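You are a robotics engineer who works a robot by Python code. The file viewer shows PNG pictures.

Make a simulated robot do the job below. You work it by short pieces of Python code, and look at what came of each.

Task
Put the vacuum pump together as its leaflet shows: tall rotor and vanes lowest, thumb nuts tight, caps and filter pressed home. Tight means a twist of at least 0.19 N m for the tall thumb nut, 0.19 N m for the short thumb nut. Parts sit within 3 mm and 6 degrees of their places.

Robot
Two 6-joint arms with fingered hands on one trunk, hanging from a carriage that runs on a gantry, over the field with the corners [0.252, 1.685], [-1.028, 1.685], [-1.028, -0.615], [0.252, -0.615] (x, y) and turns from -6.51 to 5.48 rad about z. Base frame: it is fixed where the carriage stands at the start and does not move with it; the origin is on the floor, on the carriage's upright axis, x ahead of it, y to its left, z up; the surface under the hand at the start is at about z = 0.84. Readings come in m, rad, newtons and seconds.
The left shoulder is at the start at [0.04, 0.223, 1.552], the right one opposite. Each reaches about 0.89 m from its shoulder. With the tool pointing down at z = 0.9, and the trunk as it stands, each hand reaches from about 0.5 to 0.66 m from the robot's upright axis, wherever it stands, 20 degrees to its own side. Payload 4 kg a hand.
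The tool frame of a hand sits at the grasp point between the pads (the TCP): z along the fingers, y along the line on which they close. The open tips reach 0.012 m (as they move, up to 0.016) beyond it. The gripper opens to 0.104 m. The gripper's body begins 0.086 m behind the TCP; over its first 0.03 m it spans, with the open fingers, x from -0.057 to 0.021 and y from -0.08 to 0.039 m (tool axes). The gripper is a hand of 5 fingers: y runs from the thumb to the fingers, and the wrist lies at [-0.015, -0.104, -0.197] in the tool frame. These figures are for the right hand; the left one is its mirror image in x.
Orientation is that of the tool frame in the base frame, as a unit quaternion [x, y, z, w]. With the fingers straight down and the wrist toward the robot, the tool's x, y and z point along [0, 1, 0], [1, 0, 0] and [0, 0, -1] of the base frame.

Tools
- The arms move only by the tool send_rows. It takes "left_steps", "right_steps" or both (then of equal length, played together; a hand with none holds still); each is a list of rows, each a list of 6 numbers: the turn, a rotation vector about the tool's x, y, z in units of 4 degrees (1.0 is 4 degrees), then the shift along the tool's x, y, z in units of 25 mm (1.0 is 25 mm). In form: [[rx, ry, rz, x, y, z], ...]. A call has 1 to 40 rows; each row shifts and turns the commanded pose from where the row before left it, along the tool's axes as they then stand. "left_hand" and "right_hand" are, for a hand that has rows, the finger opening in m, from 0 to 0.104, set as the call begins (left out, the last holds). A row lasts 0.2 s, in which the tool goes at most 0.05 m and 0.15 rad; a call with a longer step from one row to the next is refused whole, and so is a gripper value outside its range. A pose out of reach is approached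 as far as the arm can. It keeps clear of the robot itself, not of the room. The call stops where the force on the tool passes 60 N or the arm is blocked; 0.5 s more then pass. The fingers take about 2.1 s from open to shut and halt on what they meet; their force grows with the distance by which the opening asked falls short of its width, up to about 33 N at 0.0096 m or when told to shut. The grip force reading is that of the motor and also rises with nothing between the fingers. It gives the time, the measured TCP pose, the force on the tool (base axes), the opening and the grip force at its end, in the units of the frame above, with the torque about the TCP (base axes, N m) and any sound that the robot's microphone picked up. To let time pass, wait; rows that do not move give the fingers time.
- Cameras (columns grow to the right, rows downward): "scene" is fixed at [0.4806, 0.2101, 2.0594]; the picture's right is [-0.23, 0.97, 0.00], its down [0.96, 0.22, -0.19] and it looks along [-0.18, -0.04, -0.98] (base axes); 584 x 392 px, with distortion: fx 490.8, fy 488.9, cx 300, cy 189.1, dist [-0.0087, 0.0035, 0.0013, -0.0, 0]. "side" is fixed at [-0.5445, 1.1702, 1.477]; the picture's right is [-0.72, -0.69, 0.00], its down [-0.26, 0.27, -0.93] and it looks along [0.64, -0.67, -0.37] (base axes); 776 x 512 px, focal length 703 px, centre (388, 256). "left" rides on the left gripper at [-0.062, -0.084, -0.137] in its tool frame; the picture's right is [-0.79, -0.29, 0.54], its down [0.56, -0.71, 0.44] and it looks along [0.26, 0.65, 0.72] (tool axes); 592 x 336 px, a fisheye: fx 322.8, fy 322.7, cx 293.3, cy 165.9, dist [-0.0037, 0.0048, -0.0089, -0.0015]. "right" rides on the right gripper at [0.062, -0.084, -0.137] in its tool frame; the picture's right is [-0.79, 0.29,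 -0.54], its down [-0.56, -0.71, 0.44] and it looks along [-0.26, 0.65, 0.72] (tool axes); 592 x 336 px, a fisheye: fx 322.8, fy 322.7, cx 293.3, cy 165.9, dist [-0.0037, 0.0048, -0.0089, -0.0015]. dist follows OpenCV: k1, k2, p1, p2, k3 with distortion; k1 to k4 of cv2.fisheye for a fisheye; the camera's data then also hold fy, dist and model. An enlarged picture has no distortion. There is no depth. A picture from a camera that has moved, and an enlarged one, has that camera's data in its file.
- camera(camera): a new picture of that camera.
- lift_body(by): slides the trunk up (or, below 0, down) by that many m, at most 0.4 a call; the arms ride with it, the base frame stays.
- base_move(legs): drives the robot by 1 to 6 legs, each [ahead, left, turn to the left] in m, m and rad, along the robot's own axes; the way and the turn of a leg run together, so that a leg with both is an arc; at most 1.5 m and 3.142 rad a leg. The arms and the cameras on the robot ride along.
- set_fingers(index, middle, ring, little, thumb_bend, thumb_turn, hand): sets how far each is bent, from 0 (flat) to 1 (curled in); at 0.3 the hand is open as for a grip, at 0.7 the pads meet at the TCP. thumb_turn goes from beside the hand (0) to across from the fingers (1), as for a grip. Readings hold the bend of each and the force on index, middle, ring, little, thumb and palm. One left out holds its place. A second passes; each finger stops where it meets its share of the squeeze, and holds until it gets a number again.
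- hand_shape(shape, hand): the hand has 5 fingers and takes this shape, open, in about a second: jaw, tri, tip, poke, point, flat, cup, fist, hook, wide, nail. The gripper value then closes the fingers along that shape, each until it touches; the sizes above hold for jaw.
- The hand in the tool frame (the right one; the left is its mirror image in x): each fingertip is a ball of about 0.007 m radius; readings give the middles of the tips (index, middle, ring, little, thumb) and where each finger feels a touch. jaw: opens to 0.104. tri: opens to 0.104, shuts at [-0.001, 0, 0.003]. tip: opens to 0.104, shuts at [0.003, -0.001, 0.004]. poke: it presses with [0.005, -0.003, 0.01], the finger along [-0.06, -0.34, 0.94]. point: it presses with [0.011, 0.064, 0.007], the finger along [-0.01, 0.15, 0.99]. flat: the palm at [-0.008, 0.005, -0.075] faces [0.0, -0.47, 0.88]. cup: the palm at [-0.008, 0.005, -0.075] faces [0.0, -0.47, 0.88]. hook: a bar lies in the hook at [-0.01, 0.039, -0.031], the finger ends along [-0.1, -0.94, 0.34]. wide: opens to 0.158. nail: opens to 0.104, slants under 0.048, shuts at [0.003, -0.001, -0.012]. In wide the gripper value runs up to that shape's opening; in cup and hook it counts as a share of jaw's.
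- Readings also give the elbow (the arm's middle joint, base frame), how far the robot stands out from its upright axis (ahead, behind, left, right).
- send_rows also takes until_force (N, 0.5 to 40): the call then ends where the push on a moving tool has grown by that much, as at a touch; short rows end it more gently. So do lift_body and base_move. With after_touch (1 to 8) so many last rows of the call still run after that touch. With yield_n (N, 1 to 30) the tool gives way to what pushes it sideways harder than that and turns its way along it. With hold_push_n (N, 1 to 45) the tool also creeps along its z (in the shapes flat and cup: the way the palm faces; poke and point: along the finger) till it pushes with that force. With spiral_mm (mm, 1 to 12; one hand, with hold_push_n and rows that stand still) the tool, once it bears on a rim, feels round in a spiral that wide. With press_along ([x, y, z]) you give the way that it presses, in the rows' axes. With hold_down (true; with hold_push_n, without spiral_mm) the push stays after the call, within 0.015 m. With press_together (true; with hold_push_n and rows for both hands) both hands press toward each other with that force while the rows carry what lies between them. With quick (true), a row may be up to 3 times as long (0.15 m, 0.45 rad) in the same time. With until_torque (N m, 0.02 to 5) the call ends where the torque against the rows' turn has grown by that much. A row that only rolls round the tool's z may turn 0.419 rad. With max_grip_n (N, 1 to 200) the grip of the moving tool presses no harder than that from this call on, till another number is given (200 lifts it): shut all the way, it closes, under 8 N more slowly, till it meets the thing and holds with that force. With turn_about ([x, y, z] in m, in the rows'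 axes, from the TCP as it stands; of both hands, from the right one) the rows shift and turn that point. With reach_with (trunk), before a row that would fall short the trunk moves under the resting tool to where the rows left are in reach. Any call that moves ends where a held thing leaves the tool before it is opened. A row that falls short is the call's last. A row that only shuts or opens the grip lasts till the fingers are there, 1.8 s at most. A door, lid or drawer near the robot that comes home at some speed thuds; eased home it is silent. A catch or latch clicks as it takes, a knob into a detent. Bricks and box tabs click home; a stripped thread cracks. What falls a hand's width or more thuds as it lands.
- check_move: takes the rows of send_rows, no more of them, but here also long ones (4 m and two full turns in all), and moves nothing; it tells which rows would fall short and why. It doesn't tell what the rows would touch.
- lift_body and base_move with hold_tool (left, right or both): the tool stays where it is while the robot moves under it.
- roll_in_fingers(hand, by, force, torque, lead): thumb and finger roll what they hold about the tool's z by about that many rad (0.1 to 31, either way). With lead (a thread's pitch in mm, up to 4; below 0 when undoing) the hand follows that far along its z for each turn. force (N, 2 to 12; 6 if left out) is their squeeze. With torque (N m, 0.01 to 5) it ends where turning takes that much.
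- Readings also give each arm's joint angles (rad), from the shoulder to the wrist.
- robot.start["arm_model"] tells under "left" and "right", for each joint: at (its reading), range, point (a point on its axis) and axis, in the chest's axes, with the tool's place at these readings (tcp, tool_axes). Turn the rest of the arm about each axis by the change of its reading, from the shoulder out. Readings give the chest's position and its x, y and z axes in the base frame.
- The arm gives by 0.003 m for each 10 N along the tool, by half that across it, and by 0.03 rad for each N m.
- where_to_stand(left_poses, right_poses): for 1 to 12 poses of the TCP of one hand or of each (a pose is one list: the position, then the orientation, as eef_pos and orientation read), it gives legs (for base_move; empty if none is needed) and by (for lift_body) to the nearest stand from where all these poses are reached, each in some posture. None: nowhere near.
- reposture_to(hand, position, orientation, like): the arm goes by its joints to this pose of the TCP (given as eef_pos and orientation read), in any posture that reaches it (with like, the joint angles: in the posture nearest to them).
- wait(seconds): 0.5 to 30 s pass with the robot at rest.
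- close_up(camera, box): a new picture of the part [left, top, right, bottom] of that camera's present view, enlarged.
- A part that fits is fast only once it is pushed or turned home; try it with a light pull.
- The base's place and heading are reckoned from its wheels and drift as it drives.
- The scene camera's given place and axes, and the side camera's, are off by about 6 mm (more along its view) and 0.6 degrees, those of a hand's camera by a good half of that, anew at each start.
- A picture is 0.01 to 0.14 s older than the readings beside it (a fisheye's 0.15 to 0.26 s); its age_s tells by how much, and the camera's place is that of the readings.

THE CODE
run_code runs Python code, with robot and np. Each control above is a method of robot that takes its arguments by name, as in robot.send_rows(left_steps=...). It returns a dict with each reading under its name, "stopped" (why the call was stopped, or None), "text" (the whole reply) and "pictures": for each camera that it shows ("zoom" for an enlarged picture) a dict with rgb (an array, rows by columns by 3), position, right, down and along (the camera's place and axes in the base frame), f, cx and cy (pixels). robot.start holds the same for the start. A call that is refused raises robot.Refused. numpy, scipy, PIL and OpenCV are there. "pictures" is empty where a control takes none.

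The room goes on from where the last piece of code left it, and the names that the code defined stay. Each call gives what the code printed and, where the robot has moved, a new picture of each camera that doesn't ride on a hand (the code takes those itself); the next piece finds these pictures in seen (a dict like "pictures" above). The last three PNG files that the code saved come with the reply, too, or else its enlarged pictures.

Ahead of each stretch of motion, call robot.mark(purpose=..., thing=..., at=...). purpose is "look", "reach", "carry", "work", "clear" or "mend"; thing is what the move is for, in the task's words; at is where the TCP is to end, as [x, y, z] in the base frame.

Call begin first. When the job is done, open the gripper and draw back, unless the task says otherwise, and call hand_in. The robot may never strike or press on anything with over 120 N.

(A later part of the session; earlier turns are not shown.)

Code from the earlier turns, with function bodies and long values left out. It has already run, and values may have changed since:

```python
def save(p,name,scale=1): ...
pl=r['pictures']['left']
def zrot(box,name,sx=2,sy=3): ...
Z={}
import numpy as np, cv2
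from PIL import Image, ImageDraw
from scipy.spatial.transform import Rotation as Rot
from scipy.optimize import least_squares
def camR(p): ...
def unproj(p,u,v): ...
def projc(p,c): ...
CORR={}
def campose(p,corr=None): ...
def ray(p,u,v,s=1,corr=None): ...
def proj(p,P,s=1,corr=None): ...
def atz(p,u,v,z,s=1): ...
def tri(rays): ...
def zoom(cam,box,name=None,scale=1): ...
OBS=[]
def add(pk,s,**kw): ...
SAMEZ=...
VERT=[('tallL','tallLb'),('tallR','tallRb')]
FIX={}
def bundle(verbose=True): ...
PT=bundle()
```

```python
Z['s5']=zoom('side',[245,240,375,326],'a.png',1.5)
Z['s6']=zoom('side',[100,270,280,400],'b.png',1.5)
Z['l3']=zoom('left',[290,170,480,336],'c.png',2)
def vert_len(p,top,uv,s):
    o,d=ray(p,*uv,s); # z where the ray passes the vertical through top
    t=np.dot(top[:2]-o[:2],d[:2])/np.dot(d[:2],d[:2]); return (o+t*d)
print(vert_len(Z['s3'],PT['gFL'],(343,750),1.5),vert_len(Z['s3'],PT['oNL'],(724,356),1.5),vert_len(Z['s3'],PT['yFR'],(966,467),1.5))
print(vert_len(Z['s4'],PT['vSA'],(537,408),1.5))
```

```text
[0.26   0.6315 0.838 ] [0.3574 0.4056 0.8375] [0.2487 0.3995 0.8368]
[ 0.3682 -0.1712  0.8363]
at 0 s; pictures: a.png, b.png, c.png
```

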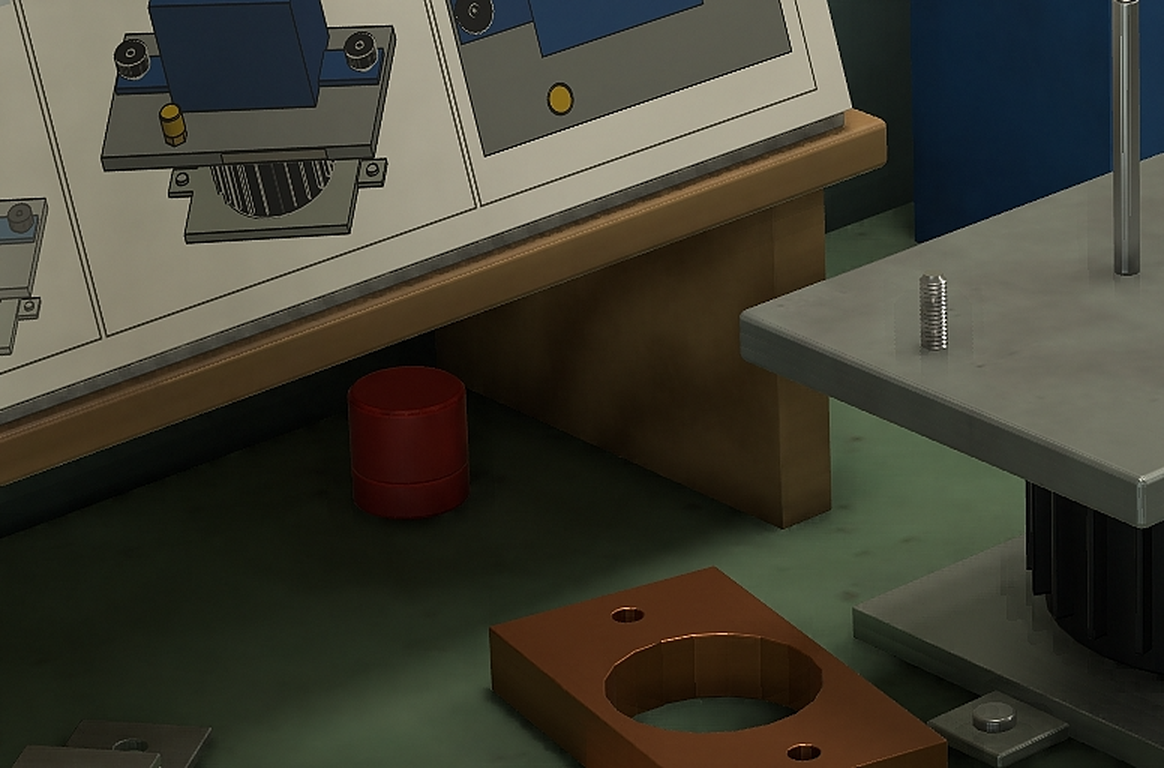

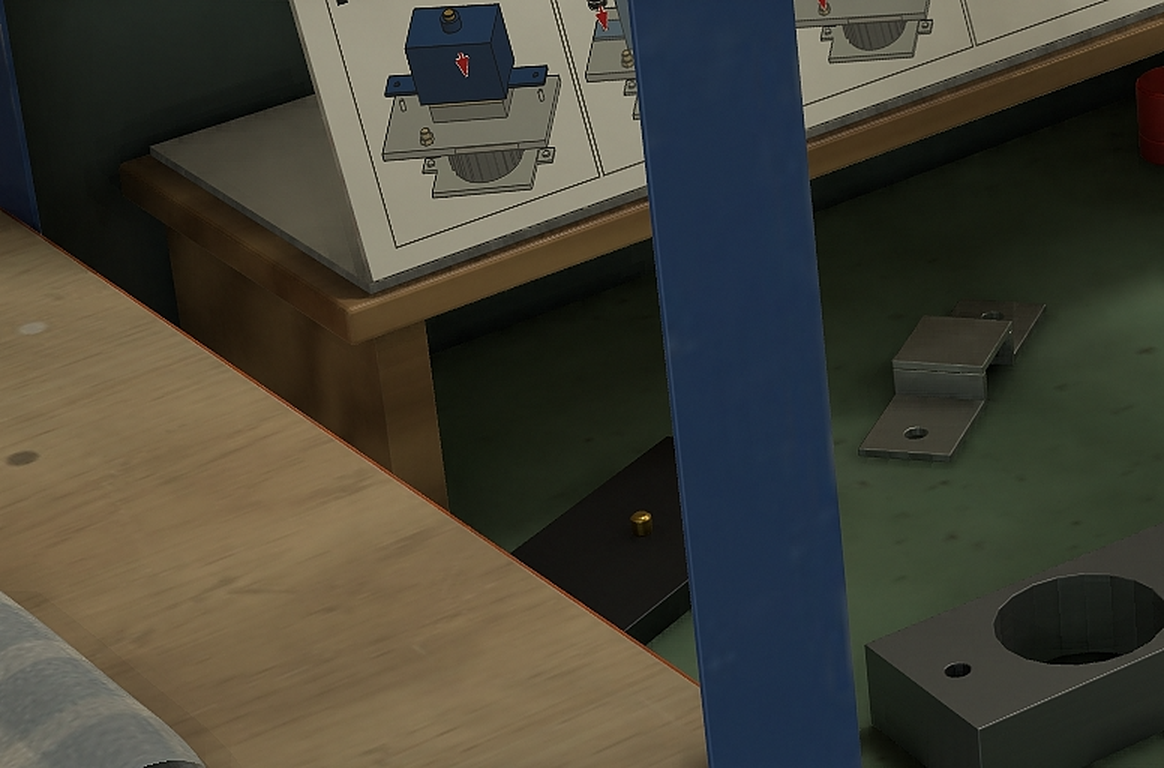

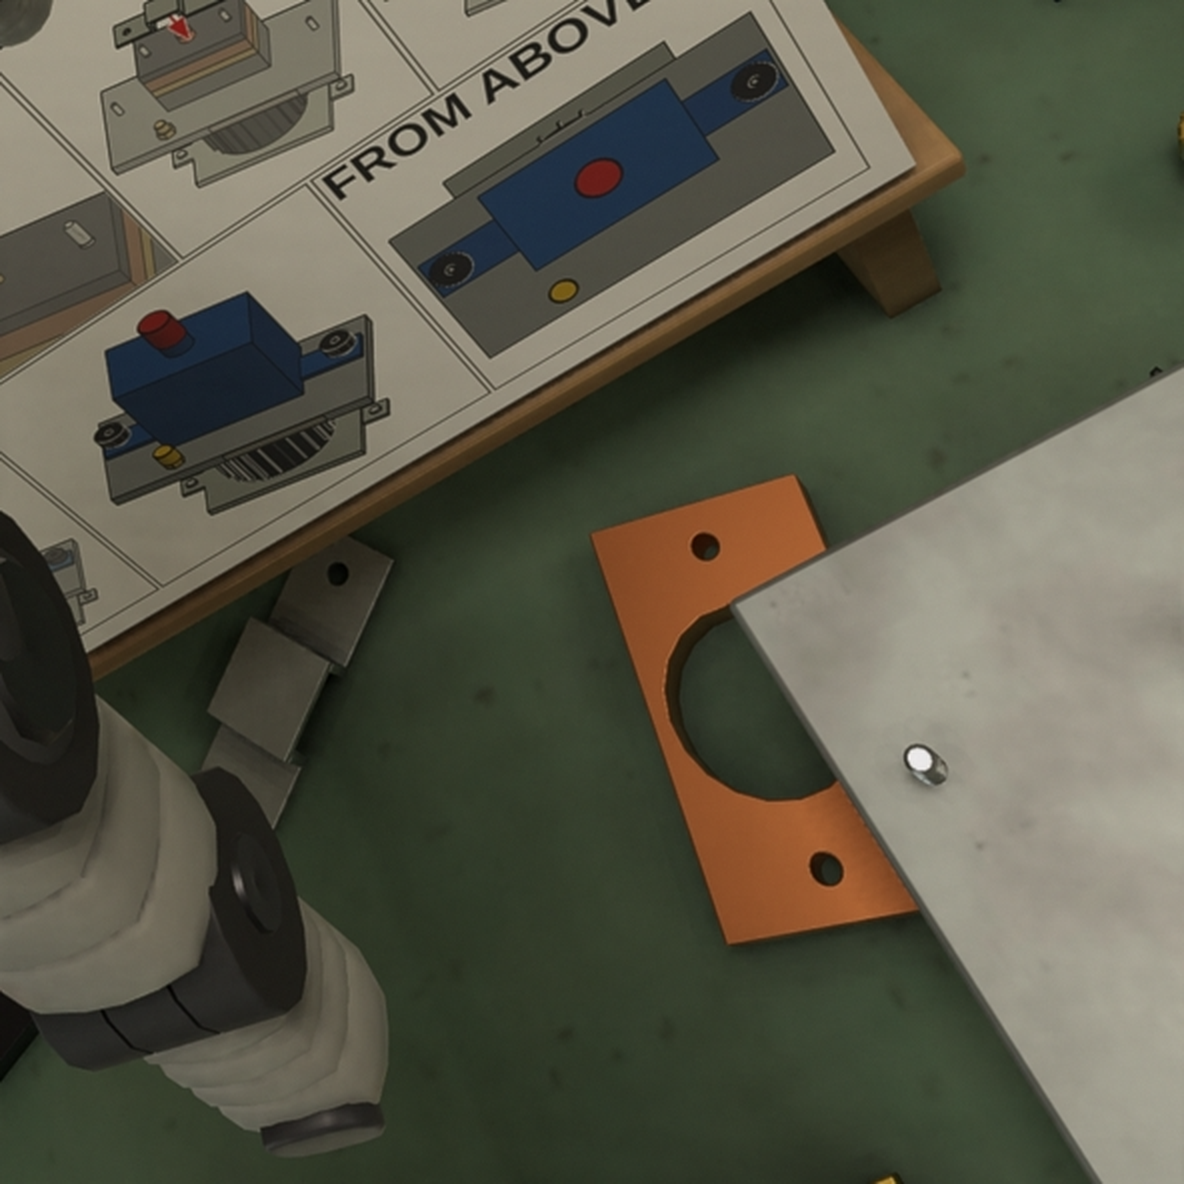

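```python
ZT=0.837
print('shelf corner',tri([ray(Z['s5'],886,120,1.5),ray(Z['l3'],964,158,2)]))
print('leaflet corner',tri([ray(Z['s5'],851,108,1.5),ray(Z['l3'],916,164,2)]))
print('leg',tri([ray(Z['s5'],783,527,1.5),ray(Z['l3'],892,317,2)]),tri([ray(Z['s5'],830,510,1.5),ray(Z['l3'],941,291,2)]))
sc=tri([ray(Z['s5'],886,120,1.5),ray(Z['l3'],964,158,2)])[0]
print('shelf under',vert_len(Z['s5'],sc,(886,165),1.5))
print('shelf left corner',atz(Z['s6'],348,310,sc[2],1.5))
fb=atz(Z['s5'],410,494,ZT,1.5); print('filter base',fb,'top',vert_len(Z['s5'],fb,(407,390),1.5), 'dia',np.linalg.norm(atz(Z['s5'],352,494,ZT,1.5)-atz(Z['s5'],469,494,ZT,1.5)))
print('br hole2',tri([ray(Z['s6'],992,315,1.5),ray(Z['l3'],338,573,2)]))
print('br corner',tri([ray(Z['s6'],1046,304,1.5),ray(Z['l3'],393,559,2)]))
for a,b in [((922,317),(251,617)),((1012,321),(331,661)),((984,365),(289,760)),((892,361),(208,710))]:
    print('br top',tri([ray(Z['s6'],*a,1.5),ray(Z['l3'],*b,2)]))
print('br hole1',atz(Z['s6'],915,432,0.84,1.5))
for uv in [(559,486),(939,431),(477,353),(966,283),(1024,565)]: print('black',atz(Z['c8'],*uv,0.847,2))
for uv in [(317,616),(549,519),(528,472),(640,545)]: print('grey',atz(Z['s3'],*uv,0.863,1.5))
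for uv in [(684,513),(877,421),(596,496),(719,563)]: print('brass',atz(Z['s3'],*uv,0.8466,1.5))
S0=dict(robot.start['pictures']['scene']); S0['cam']='scene'; D0=dict(robot.start['pictures']['side']); D0['cam']='side'
L0=dict(pl); L0['cam']='left'
print('leaflet top right',tri([ray(S0,319,345),ray(D0,283,112)]))
# rotor dims
def d(pk,a,b,z,s=2): 
    A=atz(Z[pk],*a,z,s);B=atz(Z[pk],*b,z,s); return np.round(1000*np.linalg.norm(A-B),1),np.round(np.degrees(np.arctan2(*(B-A)[1::-1])),1)
print('rotT dia',d('c3',(464,447),(464,645),.8625),'slot edge',d('c3',(369,564),(549,495),.8625),d('c3',(380,597),(561,527),.8625),'slot w',d('c3',(369,564),(380,597),.8625))
print('hole',d('c3',(438,540),(479,524),.8625),d('c3',(438,540),(449,569),.8625),'slot inner',d('c3',(428,543),(491,518),.8625))
print('shaft',d('c1',(527,447),(563,454),.987),d('c1',(527,447),(521,473),.987))
print('rotS slot',d('c2',(951,380),(999,209),.8525))
print('vaneT',d('c2',(312,522),(365,533),.866),d('c2',(312,522),(306,543),.866))
print('vaneSA',d('c5',(613,204),(640,245),.852),d('c5',(613,204),(636,193),.852))
print('vaneSB',d('c5',(176,545),(221,565),.852),d('c5',(176,545),(163,567),.852))
print('nutT',d('c2',(654,578),(773,578),.8627),'nutS',d('c3',(615,166),(742,166),.8545),'hole',d('c2',(695,578),(731,578),.8627))
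print('vcap',d('c2',(488,294),(565,294),.846),'ycap',d('c3',(146,238),(234,238),.852))
print('stud',d('c1',(351,415),(378,415),.97),'hole',d('c7',(624,218),(662,218),.8525),'bore',d('c7',(448,395),(680,395),.8525))
```

```text
shelf corner (array([0.4643, 0.2553, 0.9363]), [np.float64(0.21), np.float64(0.21)])
leaflet corner (array([0.4665, 0.2645, 0.9413]), [np.float64(0.05), np.float64(0.05)])
leg (array([0.4747, 0.2817, 0.8371]), [np.float64(0.04), np.float64(0.04)]) (array([0.4744, 0.2671, 0.8368]), [np.float64(0.02), np.float64(0.02)])
shelf under [0.4646 0.2556 0.925 ]
shelf left corner [0.4651 0.6922 0.9363]
filter base [0.5525 0.3318 0.837 ] top [0.5521 0.3313 0.8642] dia 0.027999783874900812
br hole2 (array([0.4886, 0.4604, 0.8405]), [np.float64(0.14), np.float64(0.14)])
br corner (array([0.4839, 0.4422, 0.8397]), [np.float64(0.2), np.float64(0.2)])
br top (array([0.4862, 0.4891, 0.8512]), [np.float64(0.14), np.float64(0.14)])
br top (array([0.4626, 0.4707, 0.8515]), [np.float64(0.1), np.float64(0.1)])
br top (array([0.4438, 0.4953, 0.8517]), [np.float64(0.33), np.float64(0.33)])
br top (array([0.4677, 0.5139, 0.8514]), [np.float64(0.05), np.float64(0.05)])
br hole1 [0.4419 0.5245 0.84  ]
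black [0.4531 0.5867 0.847 ]
black [0.4236 0.661  0.847 ]
black [0.4307 0.5654 0.847 ]
black [0.3927 0.6614 0.847 ]
black [0.4459 0.6825 0.847 ]
grey [0.2881 0.6179 0.863 ]
grey [0.2827 0.5385 0.863 ]
grey [0.3087 0.5256 0.863 ]
grey [0.2522 0.5292 0.863 ]
brass [0.2782 0.4907 0.8466]
brass [0.2774 0.4108 0.8466]
brass [0.3052 0.5029 0.8466]
brass [0.2488 0.5022 0.8466]
leaflet top right (array([0.5782, 0.2827, 1.2159]), [np.float64(19.46), np.float64(19.46)])
rotT dia (np.float64(40.4), np.float64(15.0)) slot edge (np.float64(39.5), np.float64(124.7)) (np.float64(39.7), np.float64(124.8)) slot w (np.float64(7.1), np.float64(33.6))
hole (np.float64(9.0), np.float64(125.0)) (np.float64(6.4), np.float64(35.8)) slot inner (np.float64(13.9), np.float64(125.3))
shaft (np.float64(7.9), np.float64(92.7)) (np.float64(5.8), np.float64(0.3))
rotS slot (np.float64(38.8), np.float64(178.7))
vaneT (np.float64(11.5), np.float64(92.0)) (np.float64(4.6), np.float64(-0.5))
vaneSA (np.float64(10.8), np.float64(48.9)) (np.float64(5.3), np.float64(130.3))
vaneSB (np.float64(10.7), np.float64(80.4)) (np.float64(5.2), np.float64(-13.7))
nutT (np.float64(25.1), np.float64(103.8)) nutS (np.float64(26.7), np.float64(103.7)) hole (np.float64(7.6), np.float64(103.8))
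vcap (np.float64(16.6), np.float64(103.8)) ycap (np.float64(18.5), np.float64(103.7))
stud (np.float64(5.9), np.float64(103.7)) hole (np.float64(8.0), np.float64(103.7)) bore (np.float64(48.4), np.float64(103.7))
at 0 s; pictures: none, as the robot has not moved
```

```python
def T_of(r,h):
    return np.array(r[h+'_eef_pos'],float),Rot.from_quat(r[h+'_orientation']).as_matrix()
def draw(p,pts,name,s=2,lines=(),r=4,labels=None,circles=()):
    im=Image.fromarray(p['rgb']); im=im.resize((int(im.width*s),int(im.height*s)),Image.LANCZOS); dr=ImageDraw.Draw(im)
    for i,P in enumerate(pts):
        u,v=proj(p,P,s); dr.ellipse([u-r,v-r,u+r,v+r],outline=(255,0,255))
        if labels: dr.text((u+5,v-12),str(labels[i]),fill=(255,255,0))
    for L in lines:
        uv=proj(p,np.array(L),s); dr.line([tuple(q) for q in uv],fill=(0,255,255))
    for P,rad in circles:
        o,R=campose(p); dd=(P-o)/np.linalg.norm(P-o); a=np.cross(dd,[0.3,0.2,1]); a/=np.linalg.norm(a); b=np.cross(dd,a)
        t=np.linspace(0,2*np.pi,40); uv=proj(p,P+rad*(np.outer(np.cos(t),a)+np.outer(np.sin(t),b)),s); dr.line([tuple(q) for q in uv],fill=(0,255,0))
    im.save(name)
st=robot.start
pL,RL=T_of(st,'left'); pR,RR=T_of(st,'right')
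tipsL=[pL+RL@np.array(t) for t in st['left_fingertips']]; tipsR=[pR+RR@np.array(t) for t in st['right_fingertips']]
Z['hs']=zoom('side',[240,0,480,170]); draw(Z['hs'],[pL],'a.png',1.5,circles=[(t,0.007) for t in tipsL])
Z['hs2']=zoom('side',[520,30,720,165]); draw(Z['hs2'],[pR],'b.png',1.5,circles=[(t,0.007) for t in tipsR])
Z['hc']=zoom('scene',[350,150,520,310]); draw(Z['hc'],[pL],'c.png',2,circles=[(t,0.007) for t in tipsL])
```

```text
at 0 s; pictures: a.png, b.png, c.png
```

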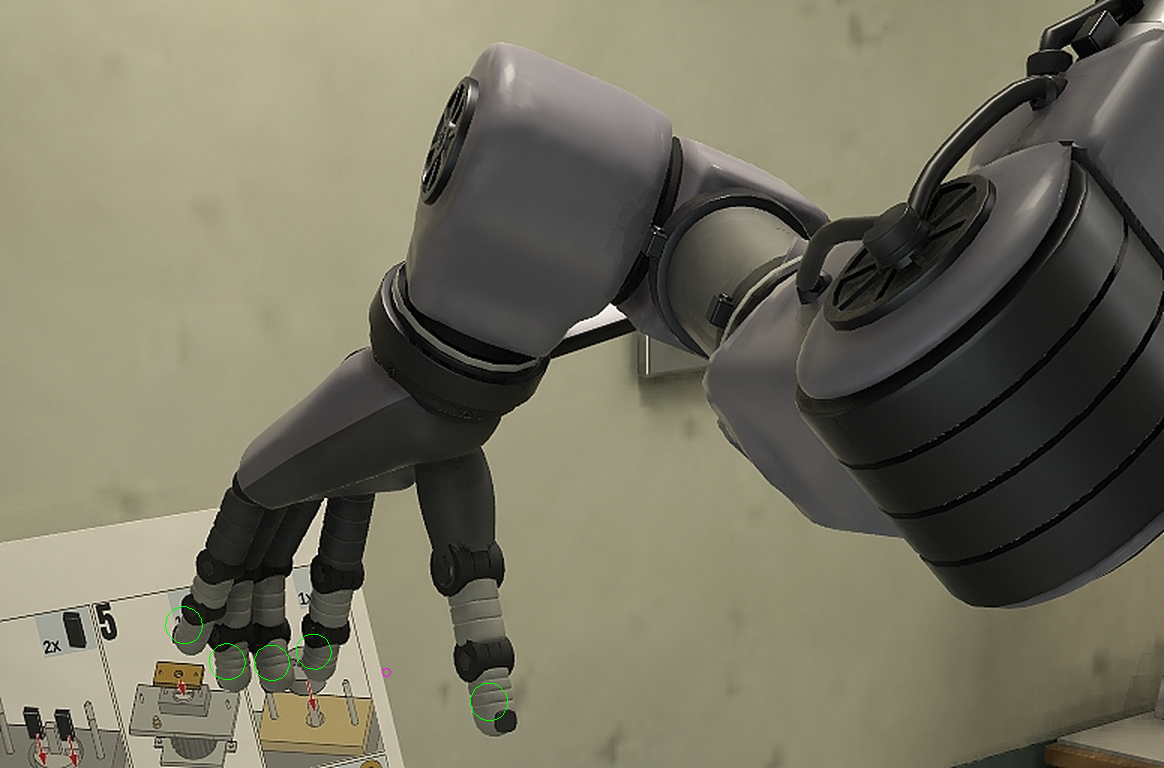

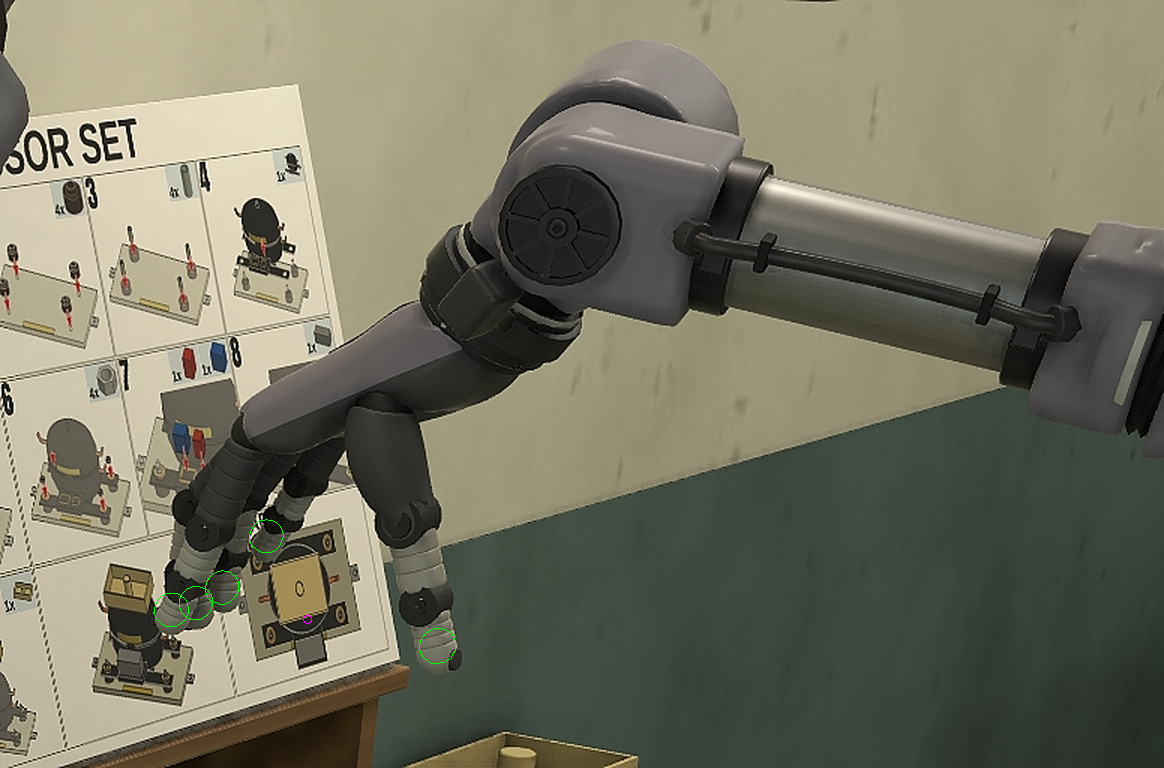

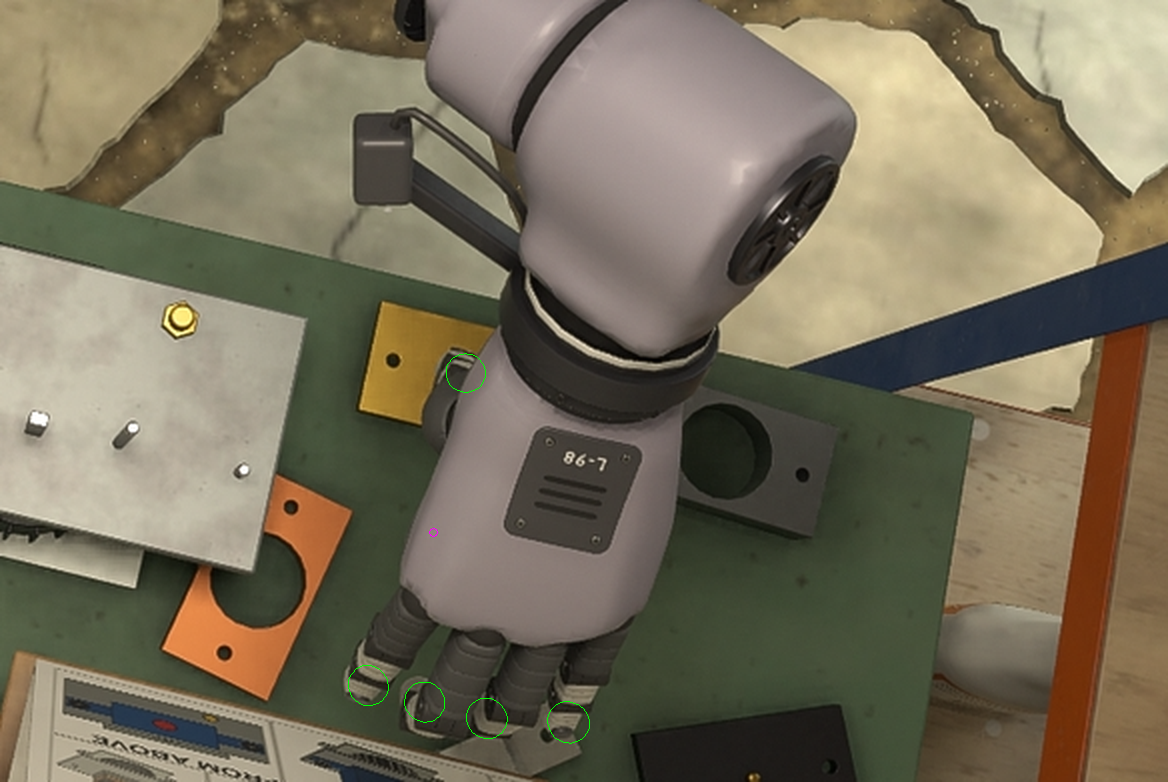

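```python
Z['l4']=zoom('left',[170,90,400,336]); draw(Z['l4'],[pL],'a.png',1.5,circles=[(t,0.007) for t in tipsL])
Z['r4']=zoom('right',[190,90,420,336]); draw(Z['r4'],[pR],'b.png',1.5,circles=[(t,0.007) for t in tipsR])
Z['hs3']=zoom('side',[255,90,385,176]); draw(Z['hs3'],[pL],'c.png',1.5,circles=[(t,0.007) for t in tipsL])
```

```text
at 0 s; pictures: a.png, b.png, c.png
```

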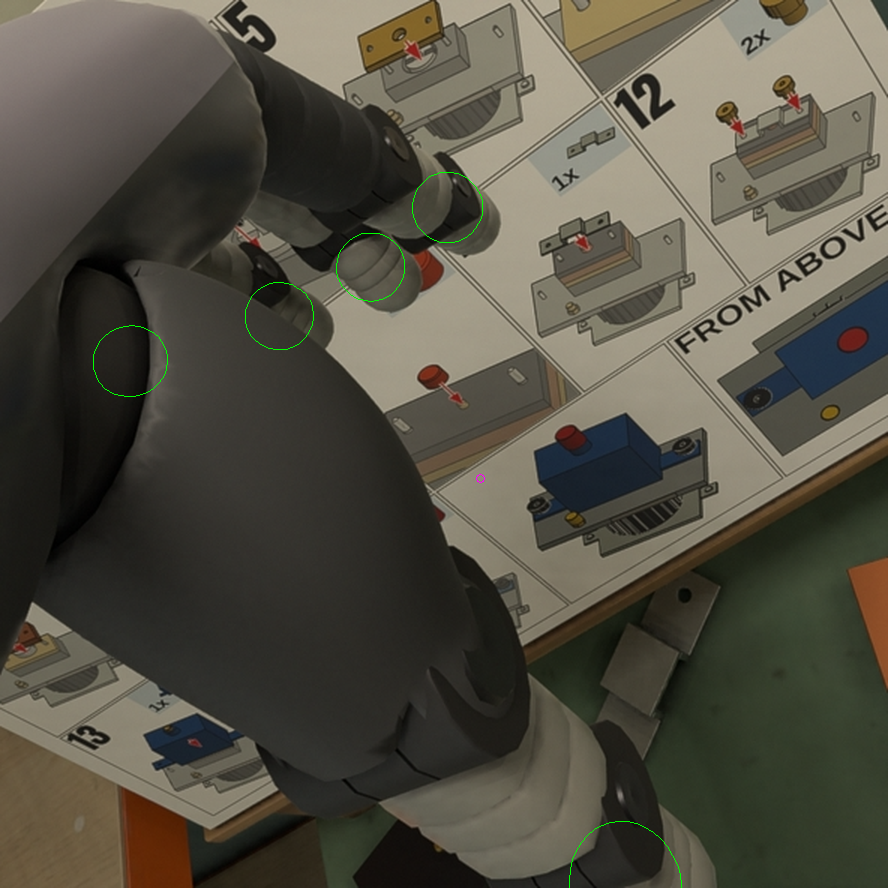

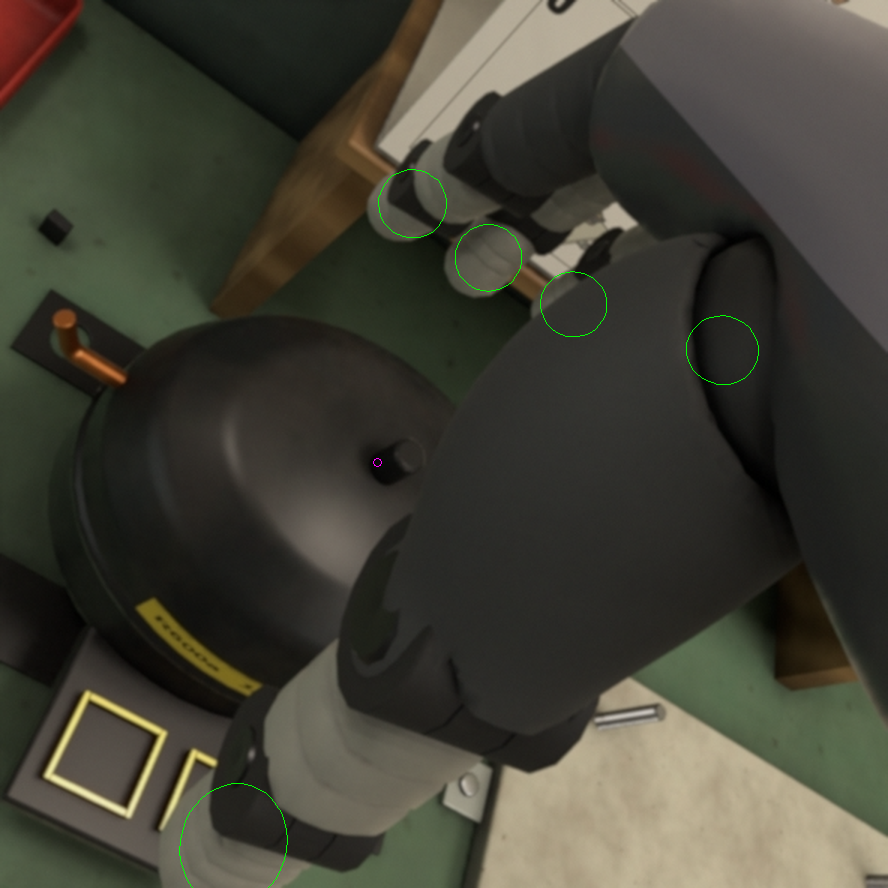

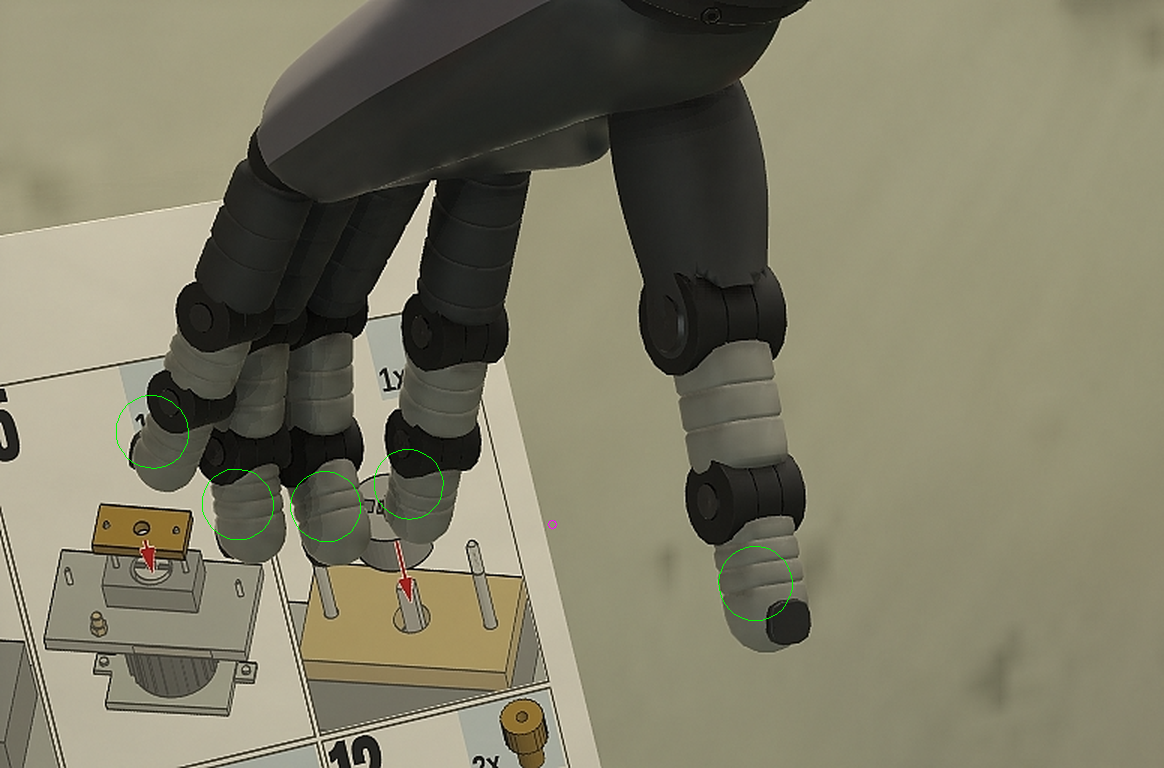

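```python
add('hs3',1.5,tL4=(768,610),tL0=(422,511),tL1=(335,531),tL2=(250,529),tL3=(164,459))
add('l4',1.5,tL0=(469,226),tL1=(389,280))
add('r4',1.5,tR0=(399,210),tR1=(476,265))
add('hs2',1.5,tR4=(439,653),tR0=(170,617),tR2=(226,596))
PT0=dict(PT); CORR0={k:v.copy() for k,v in CORR.items()}
for i in range(5): FIX['tL%d'%i]=(tipsL[i],0.001); FIX['tR%d'%i]=(tipsR[i],0.001)
PT=bundle()
for n in ['shaft','rotT','cLB','gFL','vSB']: print(n,PT[n],PT[n]-PT0[n])
for n in FIX:
    if n in PT: print(n,PT[n]-FIX[n][0])
```

```text
scene [-0.0004  0.0019 -0.0096  0.0012 -0.0022 -0.003 ] [0.0016 0.0013 0.0013 0.0015 0.0017 0.0013]
side [-0.0008  0.0006 -0.0015 -0.0017 -0.0035 -0.003 ] [0.0012 0.0013 0.0011 0.0019 0.0017 0.0021]
left [ 0.0071 -0.003   0.0072 -0.0026 -0.002   0.0007] [0.0016 0.0015 0.0011 0.0006 0.0006 0.0007]
right [-0.0012  0.0026 -0.0023  0.0034 -0.003  -0.0036] [0.0017 0.0024 0.0013 0.0009 0.0007 0.0012]
rms mm 0.3289009125276678 [('bnip', 'r1', np.float64(1.2)), ('bRB', 'r1', np.float64(0.8)), ('vSB', 'r1', np.float64(1.9)), ('rkBR', 'r1', np.float64(1.2)), ('yBR', 'c4', np.float64(0.7)), ('yBR', 's3', np.float64(0.7))]
shaft sd [0.0006 0.0006 0.0006]
shaft [0.3658 0.2398 0.9907] [0.002  0.0007 0.0037]
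rotT [0.4708 0.0762 0.8658] [0.0022 0.0004 0.0033]
cLB [0.4058 0.3545 0.9395] [0.0023 0.0009 0.0036]
gFL [0.2621 0.6327 0.8666] [0.0024 0.0016 0.0036]
vSB [ 0.4639 -0.2408  0.8548] [ 0.0019 -0.0003  0.0029]
tL0 [-0.0008 -0.0002 -0.0009]
tR0 [0.0008 0.0007 0.0004]
tL1 [ 0.0003  0.     -0.0004]
tR1 [0.0004 0.0002 0.0002]
tL2 [-0.0002 -0.0002 -0.0004]
tR2 [-0.001  -0.0005 -0.    ]
tL3 [-0.0001  0.     -0.0006]
tL4 [-0.0004 -0.0002 -0.0007]
tR4 [-0.     -0.0001  0.0005]
at 0 s; pictures: none, as the robot has not moved
```

```python
lib2=r'''
AM=robot.start['arm_model']
JI=[0,1,3,4,5,6]
def rod(a,t):
    K=np.array([[0,-a[2],a[1]],[a[2],0,-a[0]],[-a[1],a[0],0]]); return np.eye(3)+np.sin(t)*K+(1-np.cos(t))*K@K
ARM={}
for h in AM:
    m=AM[h]; ax=np.array(m['axis'])[JI]; ax/=np.linalg.norm(ax,axis=1)[:,None]
    ARM[h]=dict(ax=ax,pt=np.array(m['point'])[JI],q0=np.array(m['at'])[JI],rng=np.array(m['range'])[JI],tcp=np.array(m['tcp']),R=np.array(m['tool_axes']).T)
def fk(h,q,full=False):
    A=ARM[h]; R=np.eye(3); t=np.zeros(3); axs=[];pts=[]
    for i in range(6):
        axs.append(R@A['ax'][i]); pts.append(R@A['pt'][i]+t)
        Ri=rod(A['ax'][i],q[i]-A['q0'][i]); t=t+R@(A['pt'][i]-Ri@A['pt'][i]); R=R@Ri
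    p=R@A['tcp']+t; Rt=R@A['R']
    return (p,Rt,np.array(axs),np.array(pts)) if full else (p,Rt)
def logR(R):
    return cv2.Rodrigues(R)[0].ravel()
def ik(h,p,R,q,chest,yaw=0,it=60,clip=True):
    Rc=rod([0,0,1],yaw); p=Rc.T@(np.asarray(p)-chest); R=Rc.T@R; q=np.array(q,float); A=ARM[h]
    for k in range(it):
        pp,RR,ax,pt=fk(h,q,True); e=np.concatenate([p-pp,0.3*logR(R@RR.T)])
        if np.linalg.norm(e)<1e-5: break
        J=np.vstack([np.cross(ax,pp-pt).T,0.3*ax.T]); dq=J.T@np.linalg.solve(J@J.T+1e-5*np.eye(6),e)
        s=np.abs(dq).max(); 
        if s>0.3: dq*=0.3/s
        q+=dq
        if clip: q=np.clip(q,A['rng'][:,0],A['rng'][:,1])
    margin=np.minimum(q-A['rng'][:,0],A['rng'][:,1]-q)
    return q,np.linalg.norm(e),margin,(pt@Rc.T+chest)
R0=np.array([[0,1,0],[1,0,0],[0,0,-1.]]).T
def Rz(d): return rod([0,0,1],np.radians(d))
def ori(yaw=0,pitch=0,roll=0):
    # yaw about base z; pitch>0: fingers point forward (toward tool +y); roll about tool y
    return Rz(yaw)@R0@rod([1,0,0],-np.radians(pitch))@rod([0,1,0],np.radians(roll))
'''
open('lib2.py','w').write(lib2); exec(lib2)
print(ori(0,30)[:,2],ori(0,0,30)[:,2])
print(ARM['left']['pt'], np.array(st['left_elbow'])-np.array(st['chest position']))
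# rack post: intersect the two vertical planes
def vplane(p,uv1):
    o,d=ray(p,*uv1); n=np.array([-d[1],d[0]]); n/=np.linalg.norm(n); return n,n@o[:2]
for a in [(190,250),(219,250)]:
  for b in [(560,197),(560,209)]:
    n1,c1=vplane(D0,a); n2,c2=vplane(S0,b); print('post',np.linalg.solve([n1,n2],[c1,c2]))
print('table front',atz(S0,300,178,0.84),atz(S0,515,233,0.84),atz(S0,120,143,0.84))
Z['t']=zoom('scene',[450,150,584,392],'a.png',1.5)
```

```text
[ 0.5    0.    -0.866] [ 0.     0.5   -0.866]
[[ 0.04    0.1524  0.    ]
 [ 0.04    0.223   0.    ]
 [-0.0116  0.504  -0.1942]
 [ 0.0836  0.4657 -0.2062]
 [ 0.2872  0.3953 -0.1657]
 [ 0.3203  0.3953 -0.2097]] [-0.0088  0.5033 -0.1949]
post [0.1119 0.8055]
post [0.1602 0.7785]
post [0.1479 0.7472]
post [0.1935 0.7191]
table front [0.2207 0.1527 0.84  ] [0.23   0.7085 0.84  ] [ 0.2405 -0.3213  0.84  ]
at 0 s; pictures: a.png
```

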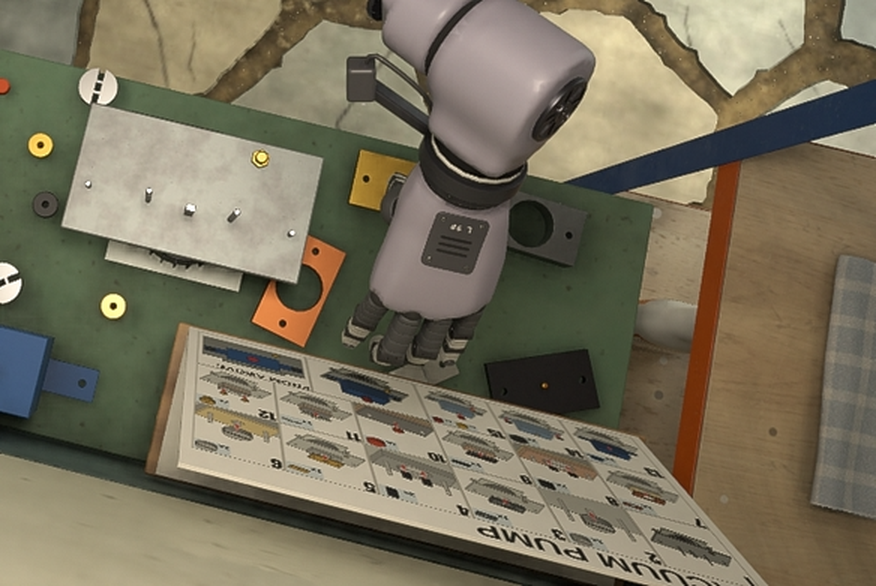

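```python
def onx(pk,uv,s,p,R,x):
    o,d=ray(Z[pk],*uv,s); o=R.T@(o-p); d=R.T@d; return o+d*(x-o[0])/d[0]
for n,uv,x in [('iPIP',(455,330),-0.011),('iDIP',(433,445),-0.011),('itip',(422,511),-0.011),('iprox',(480,180),-0.011),('mPIP',(335,318),0.010),('mDIP',(320,455),0.010),('lPIP',(225,316),0.05),('lDIP',(190,402),0.053),('lMCP',(275,160),0.047),('tMCP',(714,318),-0.003),('tIP',(745,497),-0.001),('ttip',(768,610),0),('tbase',(680,100),-0.005)]:
    print(n,onx('hs3',uv,1.5,pL,RL,x))
for n,uv,x in [('iMCP',(250,430),0.011),('iPIP',(203,530),0.018),('iDIP',(183,580),0.017),('tbase',(380,400),0.01),('tMCP',(408,520),0.003),('tIP',(425,605),0.001),('back1',(240,420),0.01),('back2',(300,365),0.0),('back3',(410,302),0.0),('ringA',(422,290),-0.015),('ringB',(575,335),-0.015),('cam',(480,300),0.062),('wr',(558,228),0.05)]:
    print(n,onx('hs2',uv,1.5,pR,RR,x))
def onz(pk,uv,s,p,R,z):
    o,d=ray(Z[pk],*uv,s); o=R.T@(o-p); d=R.T@d; return o+d*(z-o[2])/d[2]
for n,uv,z in [('palmI',(402,580),-0.075),('palmM',(480,628),-0.08),('palmR',(550,645),-0.08),('palmL',(640,612),-0.08),('palmL2',(680,430),-0.11),('palmI2',(500,330),-0.115),('thumb',(425,420),-0.06),('iMCP',(415,600),-0.07),('mMCP',(480,635),-0.075),('cam1',(354,115),-0.15),('cam2',(412,205),-0.14)]:
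    print(n,onz('hc',uv,2,pL,RL,z))
# reach map
import itertools
def q_of(r,h): return np.array(r[h+'_joint angles'])[JI]
for h,P in [('right',[0.366,0.24,0.97]),('left',[0.366,0.24,0.97])]:
  for cx,cy,cz in [(0,0,1.55),(-0.1,0.2,1.55),(-0.1,0.2,1.4),(-0.15,0.2,1.4),(-0.2,0.2,1.3)]:
    row=[]
    for yaw in [-120,-90,-60,-30,0,30,60,90,120]:
        q,e,m,pt=ik(h,P,ori(yaw),q_of(st,h),np.array([cx,cy,cz]))
        row.append('%5.2f'%m.min() if e<1e-3 else '  -- ')
    print(h,(cx,cy,cz),' '.join(row))
```

```text
iPIP [-0.011   0.0438 -0.0352]
iDIP [-0.011   0.0524 -0.0105]
itip [-0.011   0.0569  0.0039]
iprox [-0.011   0.0339 -0.0664]
mPIP [ 0.01    0.0555 -0.039 ]
mDIP [ 0.01    0.0627 -0.0102]
lPIP [ 0.05    0.0388 -0.0475]
lDIP [ 0.053   0.0475 -0.0299]
lMCP [ 0.047   0.0244 -0.0789]
tMCP [-0.003  -0.0434 -0.0509]
tIP [-0.001  -0.0531 -0.0183]
ttip [ 0.     -0.0599  0.0024]
tbase [-0.005  -0.0333 -0.0906]
iMCP [ 0.011   0.0295 -0.0792]
iPIP [ 0.018   0.0431 -0.0372]
iDIP [ 0.017   0.0511 -0.015 ]
tbase [ 0.01   -0.0271 -0.0978]
tMCP [ 0.003  -0.0412 -0.0507]
tIP [ 0.001  -0.0517 -0.0174]
back1 [ 0.01    0.0352 -0.0825]
back2 [ 0.      0.0158 -0.1058]
back3 [ 0.     -0.0303 -0.1356]
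ringA [-0.015  -0.0269 -0.1385]
ringB [-0.015  -0.0942 -0.1277]
cam [ 0.062  -0.0924 -0.1486]
wr [ 0.05   -0.1142 -0.1758]
palmI [-0.0202  0.0263 -0.075 ]
palmM [ 0.0068  0.0358 -0.08  ]
palmR [ 0.03    0.0357 -0.08  ]
palmL [ 0.0567  0.0183 -0.08  ]
palmL2 [ 0.0501 -0.0385 -0.11  ]
palmI2 [-0.0131 -0.0555 -0.115 ]
thumb [-0.0205 -0.0294 -0.06  ]
iMCP [-0.0137  0.0313 -0.07  ]
mMCP [ 0.0083  0.0377 -0.075 ]
cam1 [-0.0773 -0.1042 -0.15  ]
cam2 [-0.0525 -0.0829 -0.14  ]
right (0, 0, 1.55)   --    --    --    --    --    --    --    --    -- 
right (-0.1, 0.2, 1.55)   --    --    --    --    --    --    --    --   0.01
right (-0.1, 0.2, 1.4)   --    --    --    --    --    --    --    --    -- 
right (-0.15, 0.2, 1.4)   --    --    --    --    --    --    --    --    -- 
right (-0.2, 0.2, 1.3)   --    --    --    --    --    --    --    --    -- 
left (0, 0, 1.55)  0.08  0.39  0.61  0.48  0.30  0.15  0.08  0.07  0.11
left (-0.1, 0.2, 1.55)  0.13  0.13  0.07   --    --    --    --    --    -- 
left (-0.1, 0.2, 1.4)   --   0.03   --    --    --    --    --    --    -- 
left (-0.15, 0.2, 1.4)  0.00  0.09  0.00   --    --    --    --    --    -- 
left (-0.2, 0.2, 1.3)   --   0.05  0.02   --    --    --    --    --    --
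at 0 s; pictures: none, as the robot has not moved
```

```python
def ikpath(h,P,R,chest,q0=None,yaw=0):
    q=q_of(st,h) if q0 is None else q0
    p0,Ra=fk(h,q); Rc=rod([0,0,1],yaw); p0=Rc@p0+chest; Ra=Rc@Ra; w=logR(R@Ra.T)
    for t in np.linspace(0.2,1,5):
        q,e,m,pt=ik(h,p0+(np.array(P)-p0)*t,Rot.from_rotvec(w*t).as_matrix()@Ra,q,chest,yaw,it=12 if t<1 else 50)
    return q,e,m,pt
for h,P in [('right',[0.366,0.24,0.97]),('left',[0.366,0.24,0.97])]:
  for cx,cy,cz in [(-0.1,0.2,1.62),(-0.2,0.2,1.62),(-0.2,0.2,1.55),(-0.3,0.2,1.55),(-0.3,0.2,1.45),(-0.4,0.2,1.45),(-0.4,0.2,1.35),(-0.2,0.0,1.55),(-0.2,0.4,1.55)]:
    row=[]
    for yaw in [-120,-90,-60,-30,0,30,60,90,120]:
        q,e,m,pt=ikpath(h,P,ori(yaw),np.array([cx,cy,cz]))
        row.append('%5.2f/%d'%(m.min(),m.argmin()) if e<1e-3 else '  --/%d '%m.argmin())
    print(h,(cx,cy,cz),' '.join(row))
def quat(R): return [float(x) for x in Rot.from_matrix(R).as_quat()]
print(robot.where_to_stand(left_poses=[[0.366,0.24,0.97]+quat(ori(0)),[0.29,0.58,0.855]+quat(ori(0))],right_poses=[[0.366,0.24,0.97]+quat(ori(0)),[0.464,-0.24,0.855]+quat(ori(0))]))
```

```text
right (-0.1, 0.2, 1.62)   --/1    --/1    --/1    --/1    --/1    --/1    --/1   0.06/1   --/2 
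right (-0.2, 0.2, 1.62)   --/1    --/1    --/1    --/2    --/2    --/2    --/2    --/1    --/2 
right (-0.2, 0.2, 1.55)   --/1    --/1    --/1    --/1    --/1    --/1   0.03/1   --/2    --/1 
right (-0.3, 0.2, 1.55)   --/1    --/1    --/1    --/1    --/1    --/1    --/1    --/2    --/1 
right (-0.3, 0.2, 1.45)   --/1    --/1    --/1    --/1    --/1    --/1    --/2    --/1    --/2 
right (-0.4, 0.2, 1.45)   --/2    --/1    --/1    --/2    --/1    --/1    --/2    --/1    --/2 
right (-0.4, 0.2, 1.35)   --/2    --/1    --/1    --/1    --/1    --/2    --/1    --/2    --/1 
right (-0.2, 0.0, 1.55)   --/1    --/1    --/1    --/1    --/1    --/1    --/1    --/1    --/1 
right (-0.2, 0.4, 1.55)   --/1    --/2   0.08/1  0.11/1  0.18/1  0.28/1  0.37/1  0.27/2   --/1 
left (-0.1, 0.2, 1.62)   --/2   0.18/1  0.13/1  0.03/1   --/1    --/1    --/1    --/1    --/1 
left (-0.2, 0.2, 1.62)   --/2    --/1    --/2   0.11/1  0.07/1   --/2    --/2    --/1    --/1 
left (-0.2, 0.2, 1.55)   --/1    --/1   0.15/1  0.06/1   --/1    --/1    --/1    --/1    --/1 
left (-0.3, 0.2, 1.55)   --/2    --/2    --/1    --/2    --/2    --/2    --/2    --/1    --/2 
left (-0.3, 0.2, 1.45)   --/2    --/1   0.18/1  0.09/1  0.00/1   --/1    --/1    --/1    --/2 
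left (-0.4, 0.2, 1.45)   --/1    --/2    --/2    --/1    --/1    --/2    --/1    --/1    --/4 
left (-0.4, 0.2, 1.35)   --/2    --/1    --/1    --/1    --/2    --/1    --/1    --/2    --/2 
left (-0.2, 0.0, 1.55)   --/2    --/2   0.52/1  0.45/1  0.34/1  0.25/1  0.20/1  0.19/1   --/1 
left (-0.2, 0.4, 1.55)   --/1    --/1    --/1    --/1    --/1    --/1    --/1    --/1    --/1 
{'stopped': None, 'text': 'legs: None\nby: None', 'legs': None, 'by': None, 'pictures': {}}
at 0 s; pictures: scene, side
```

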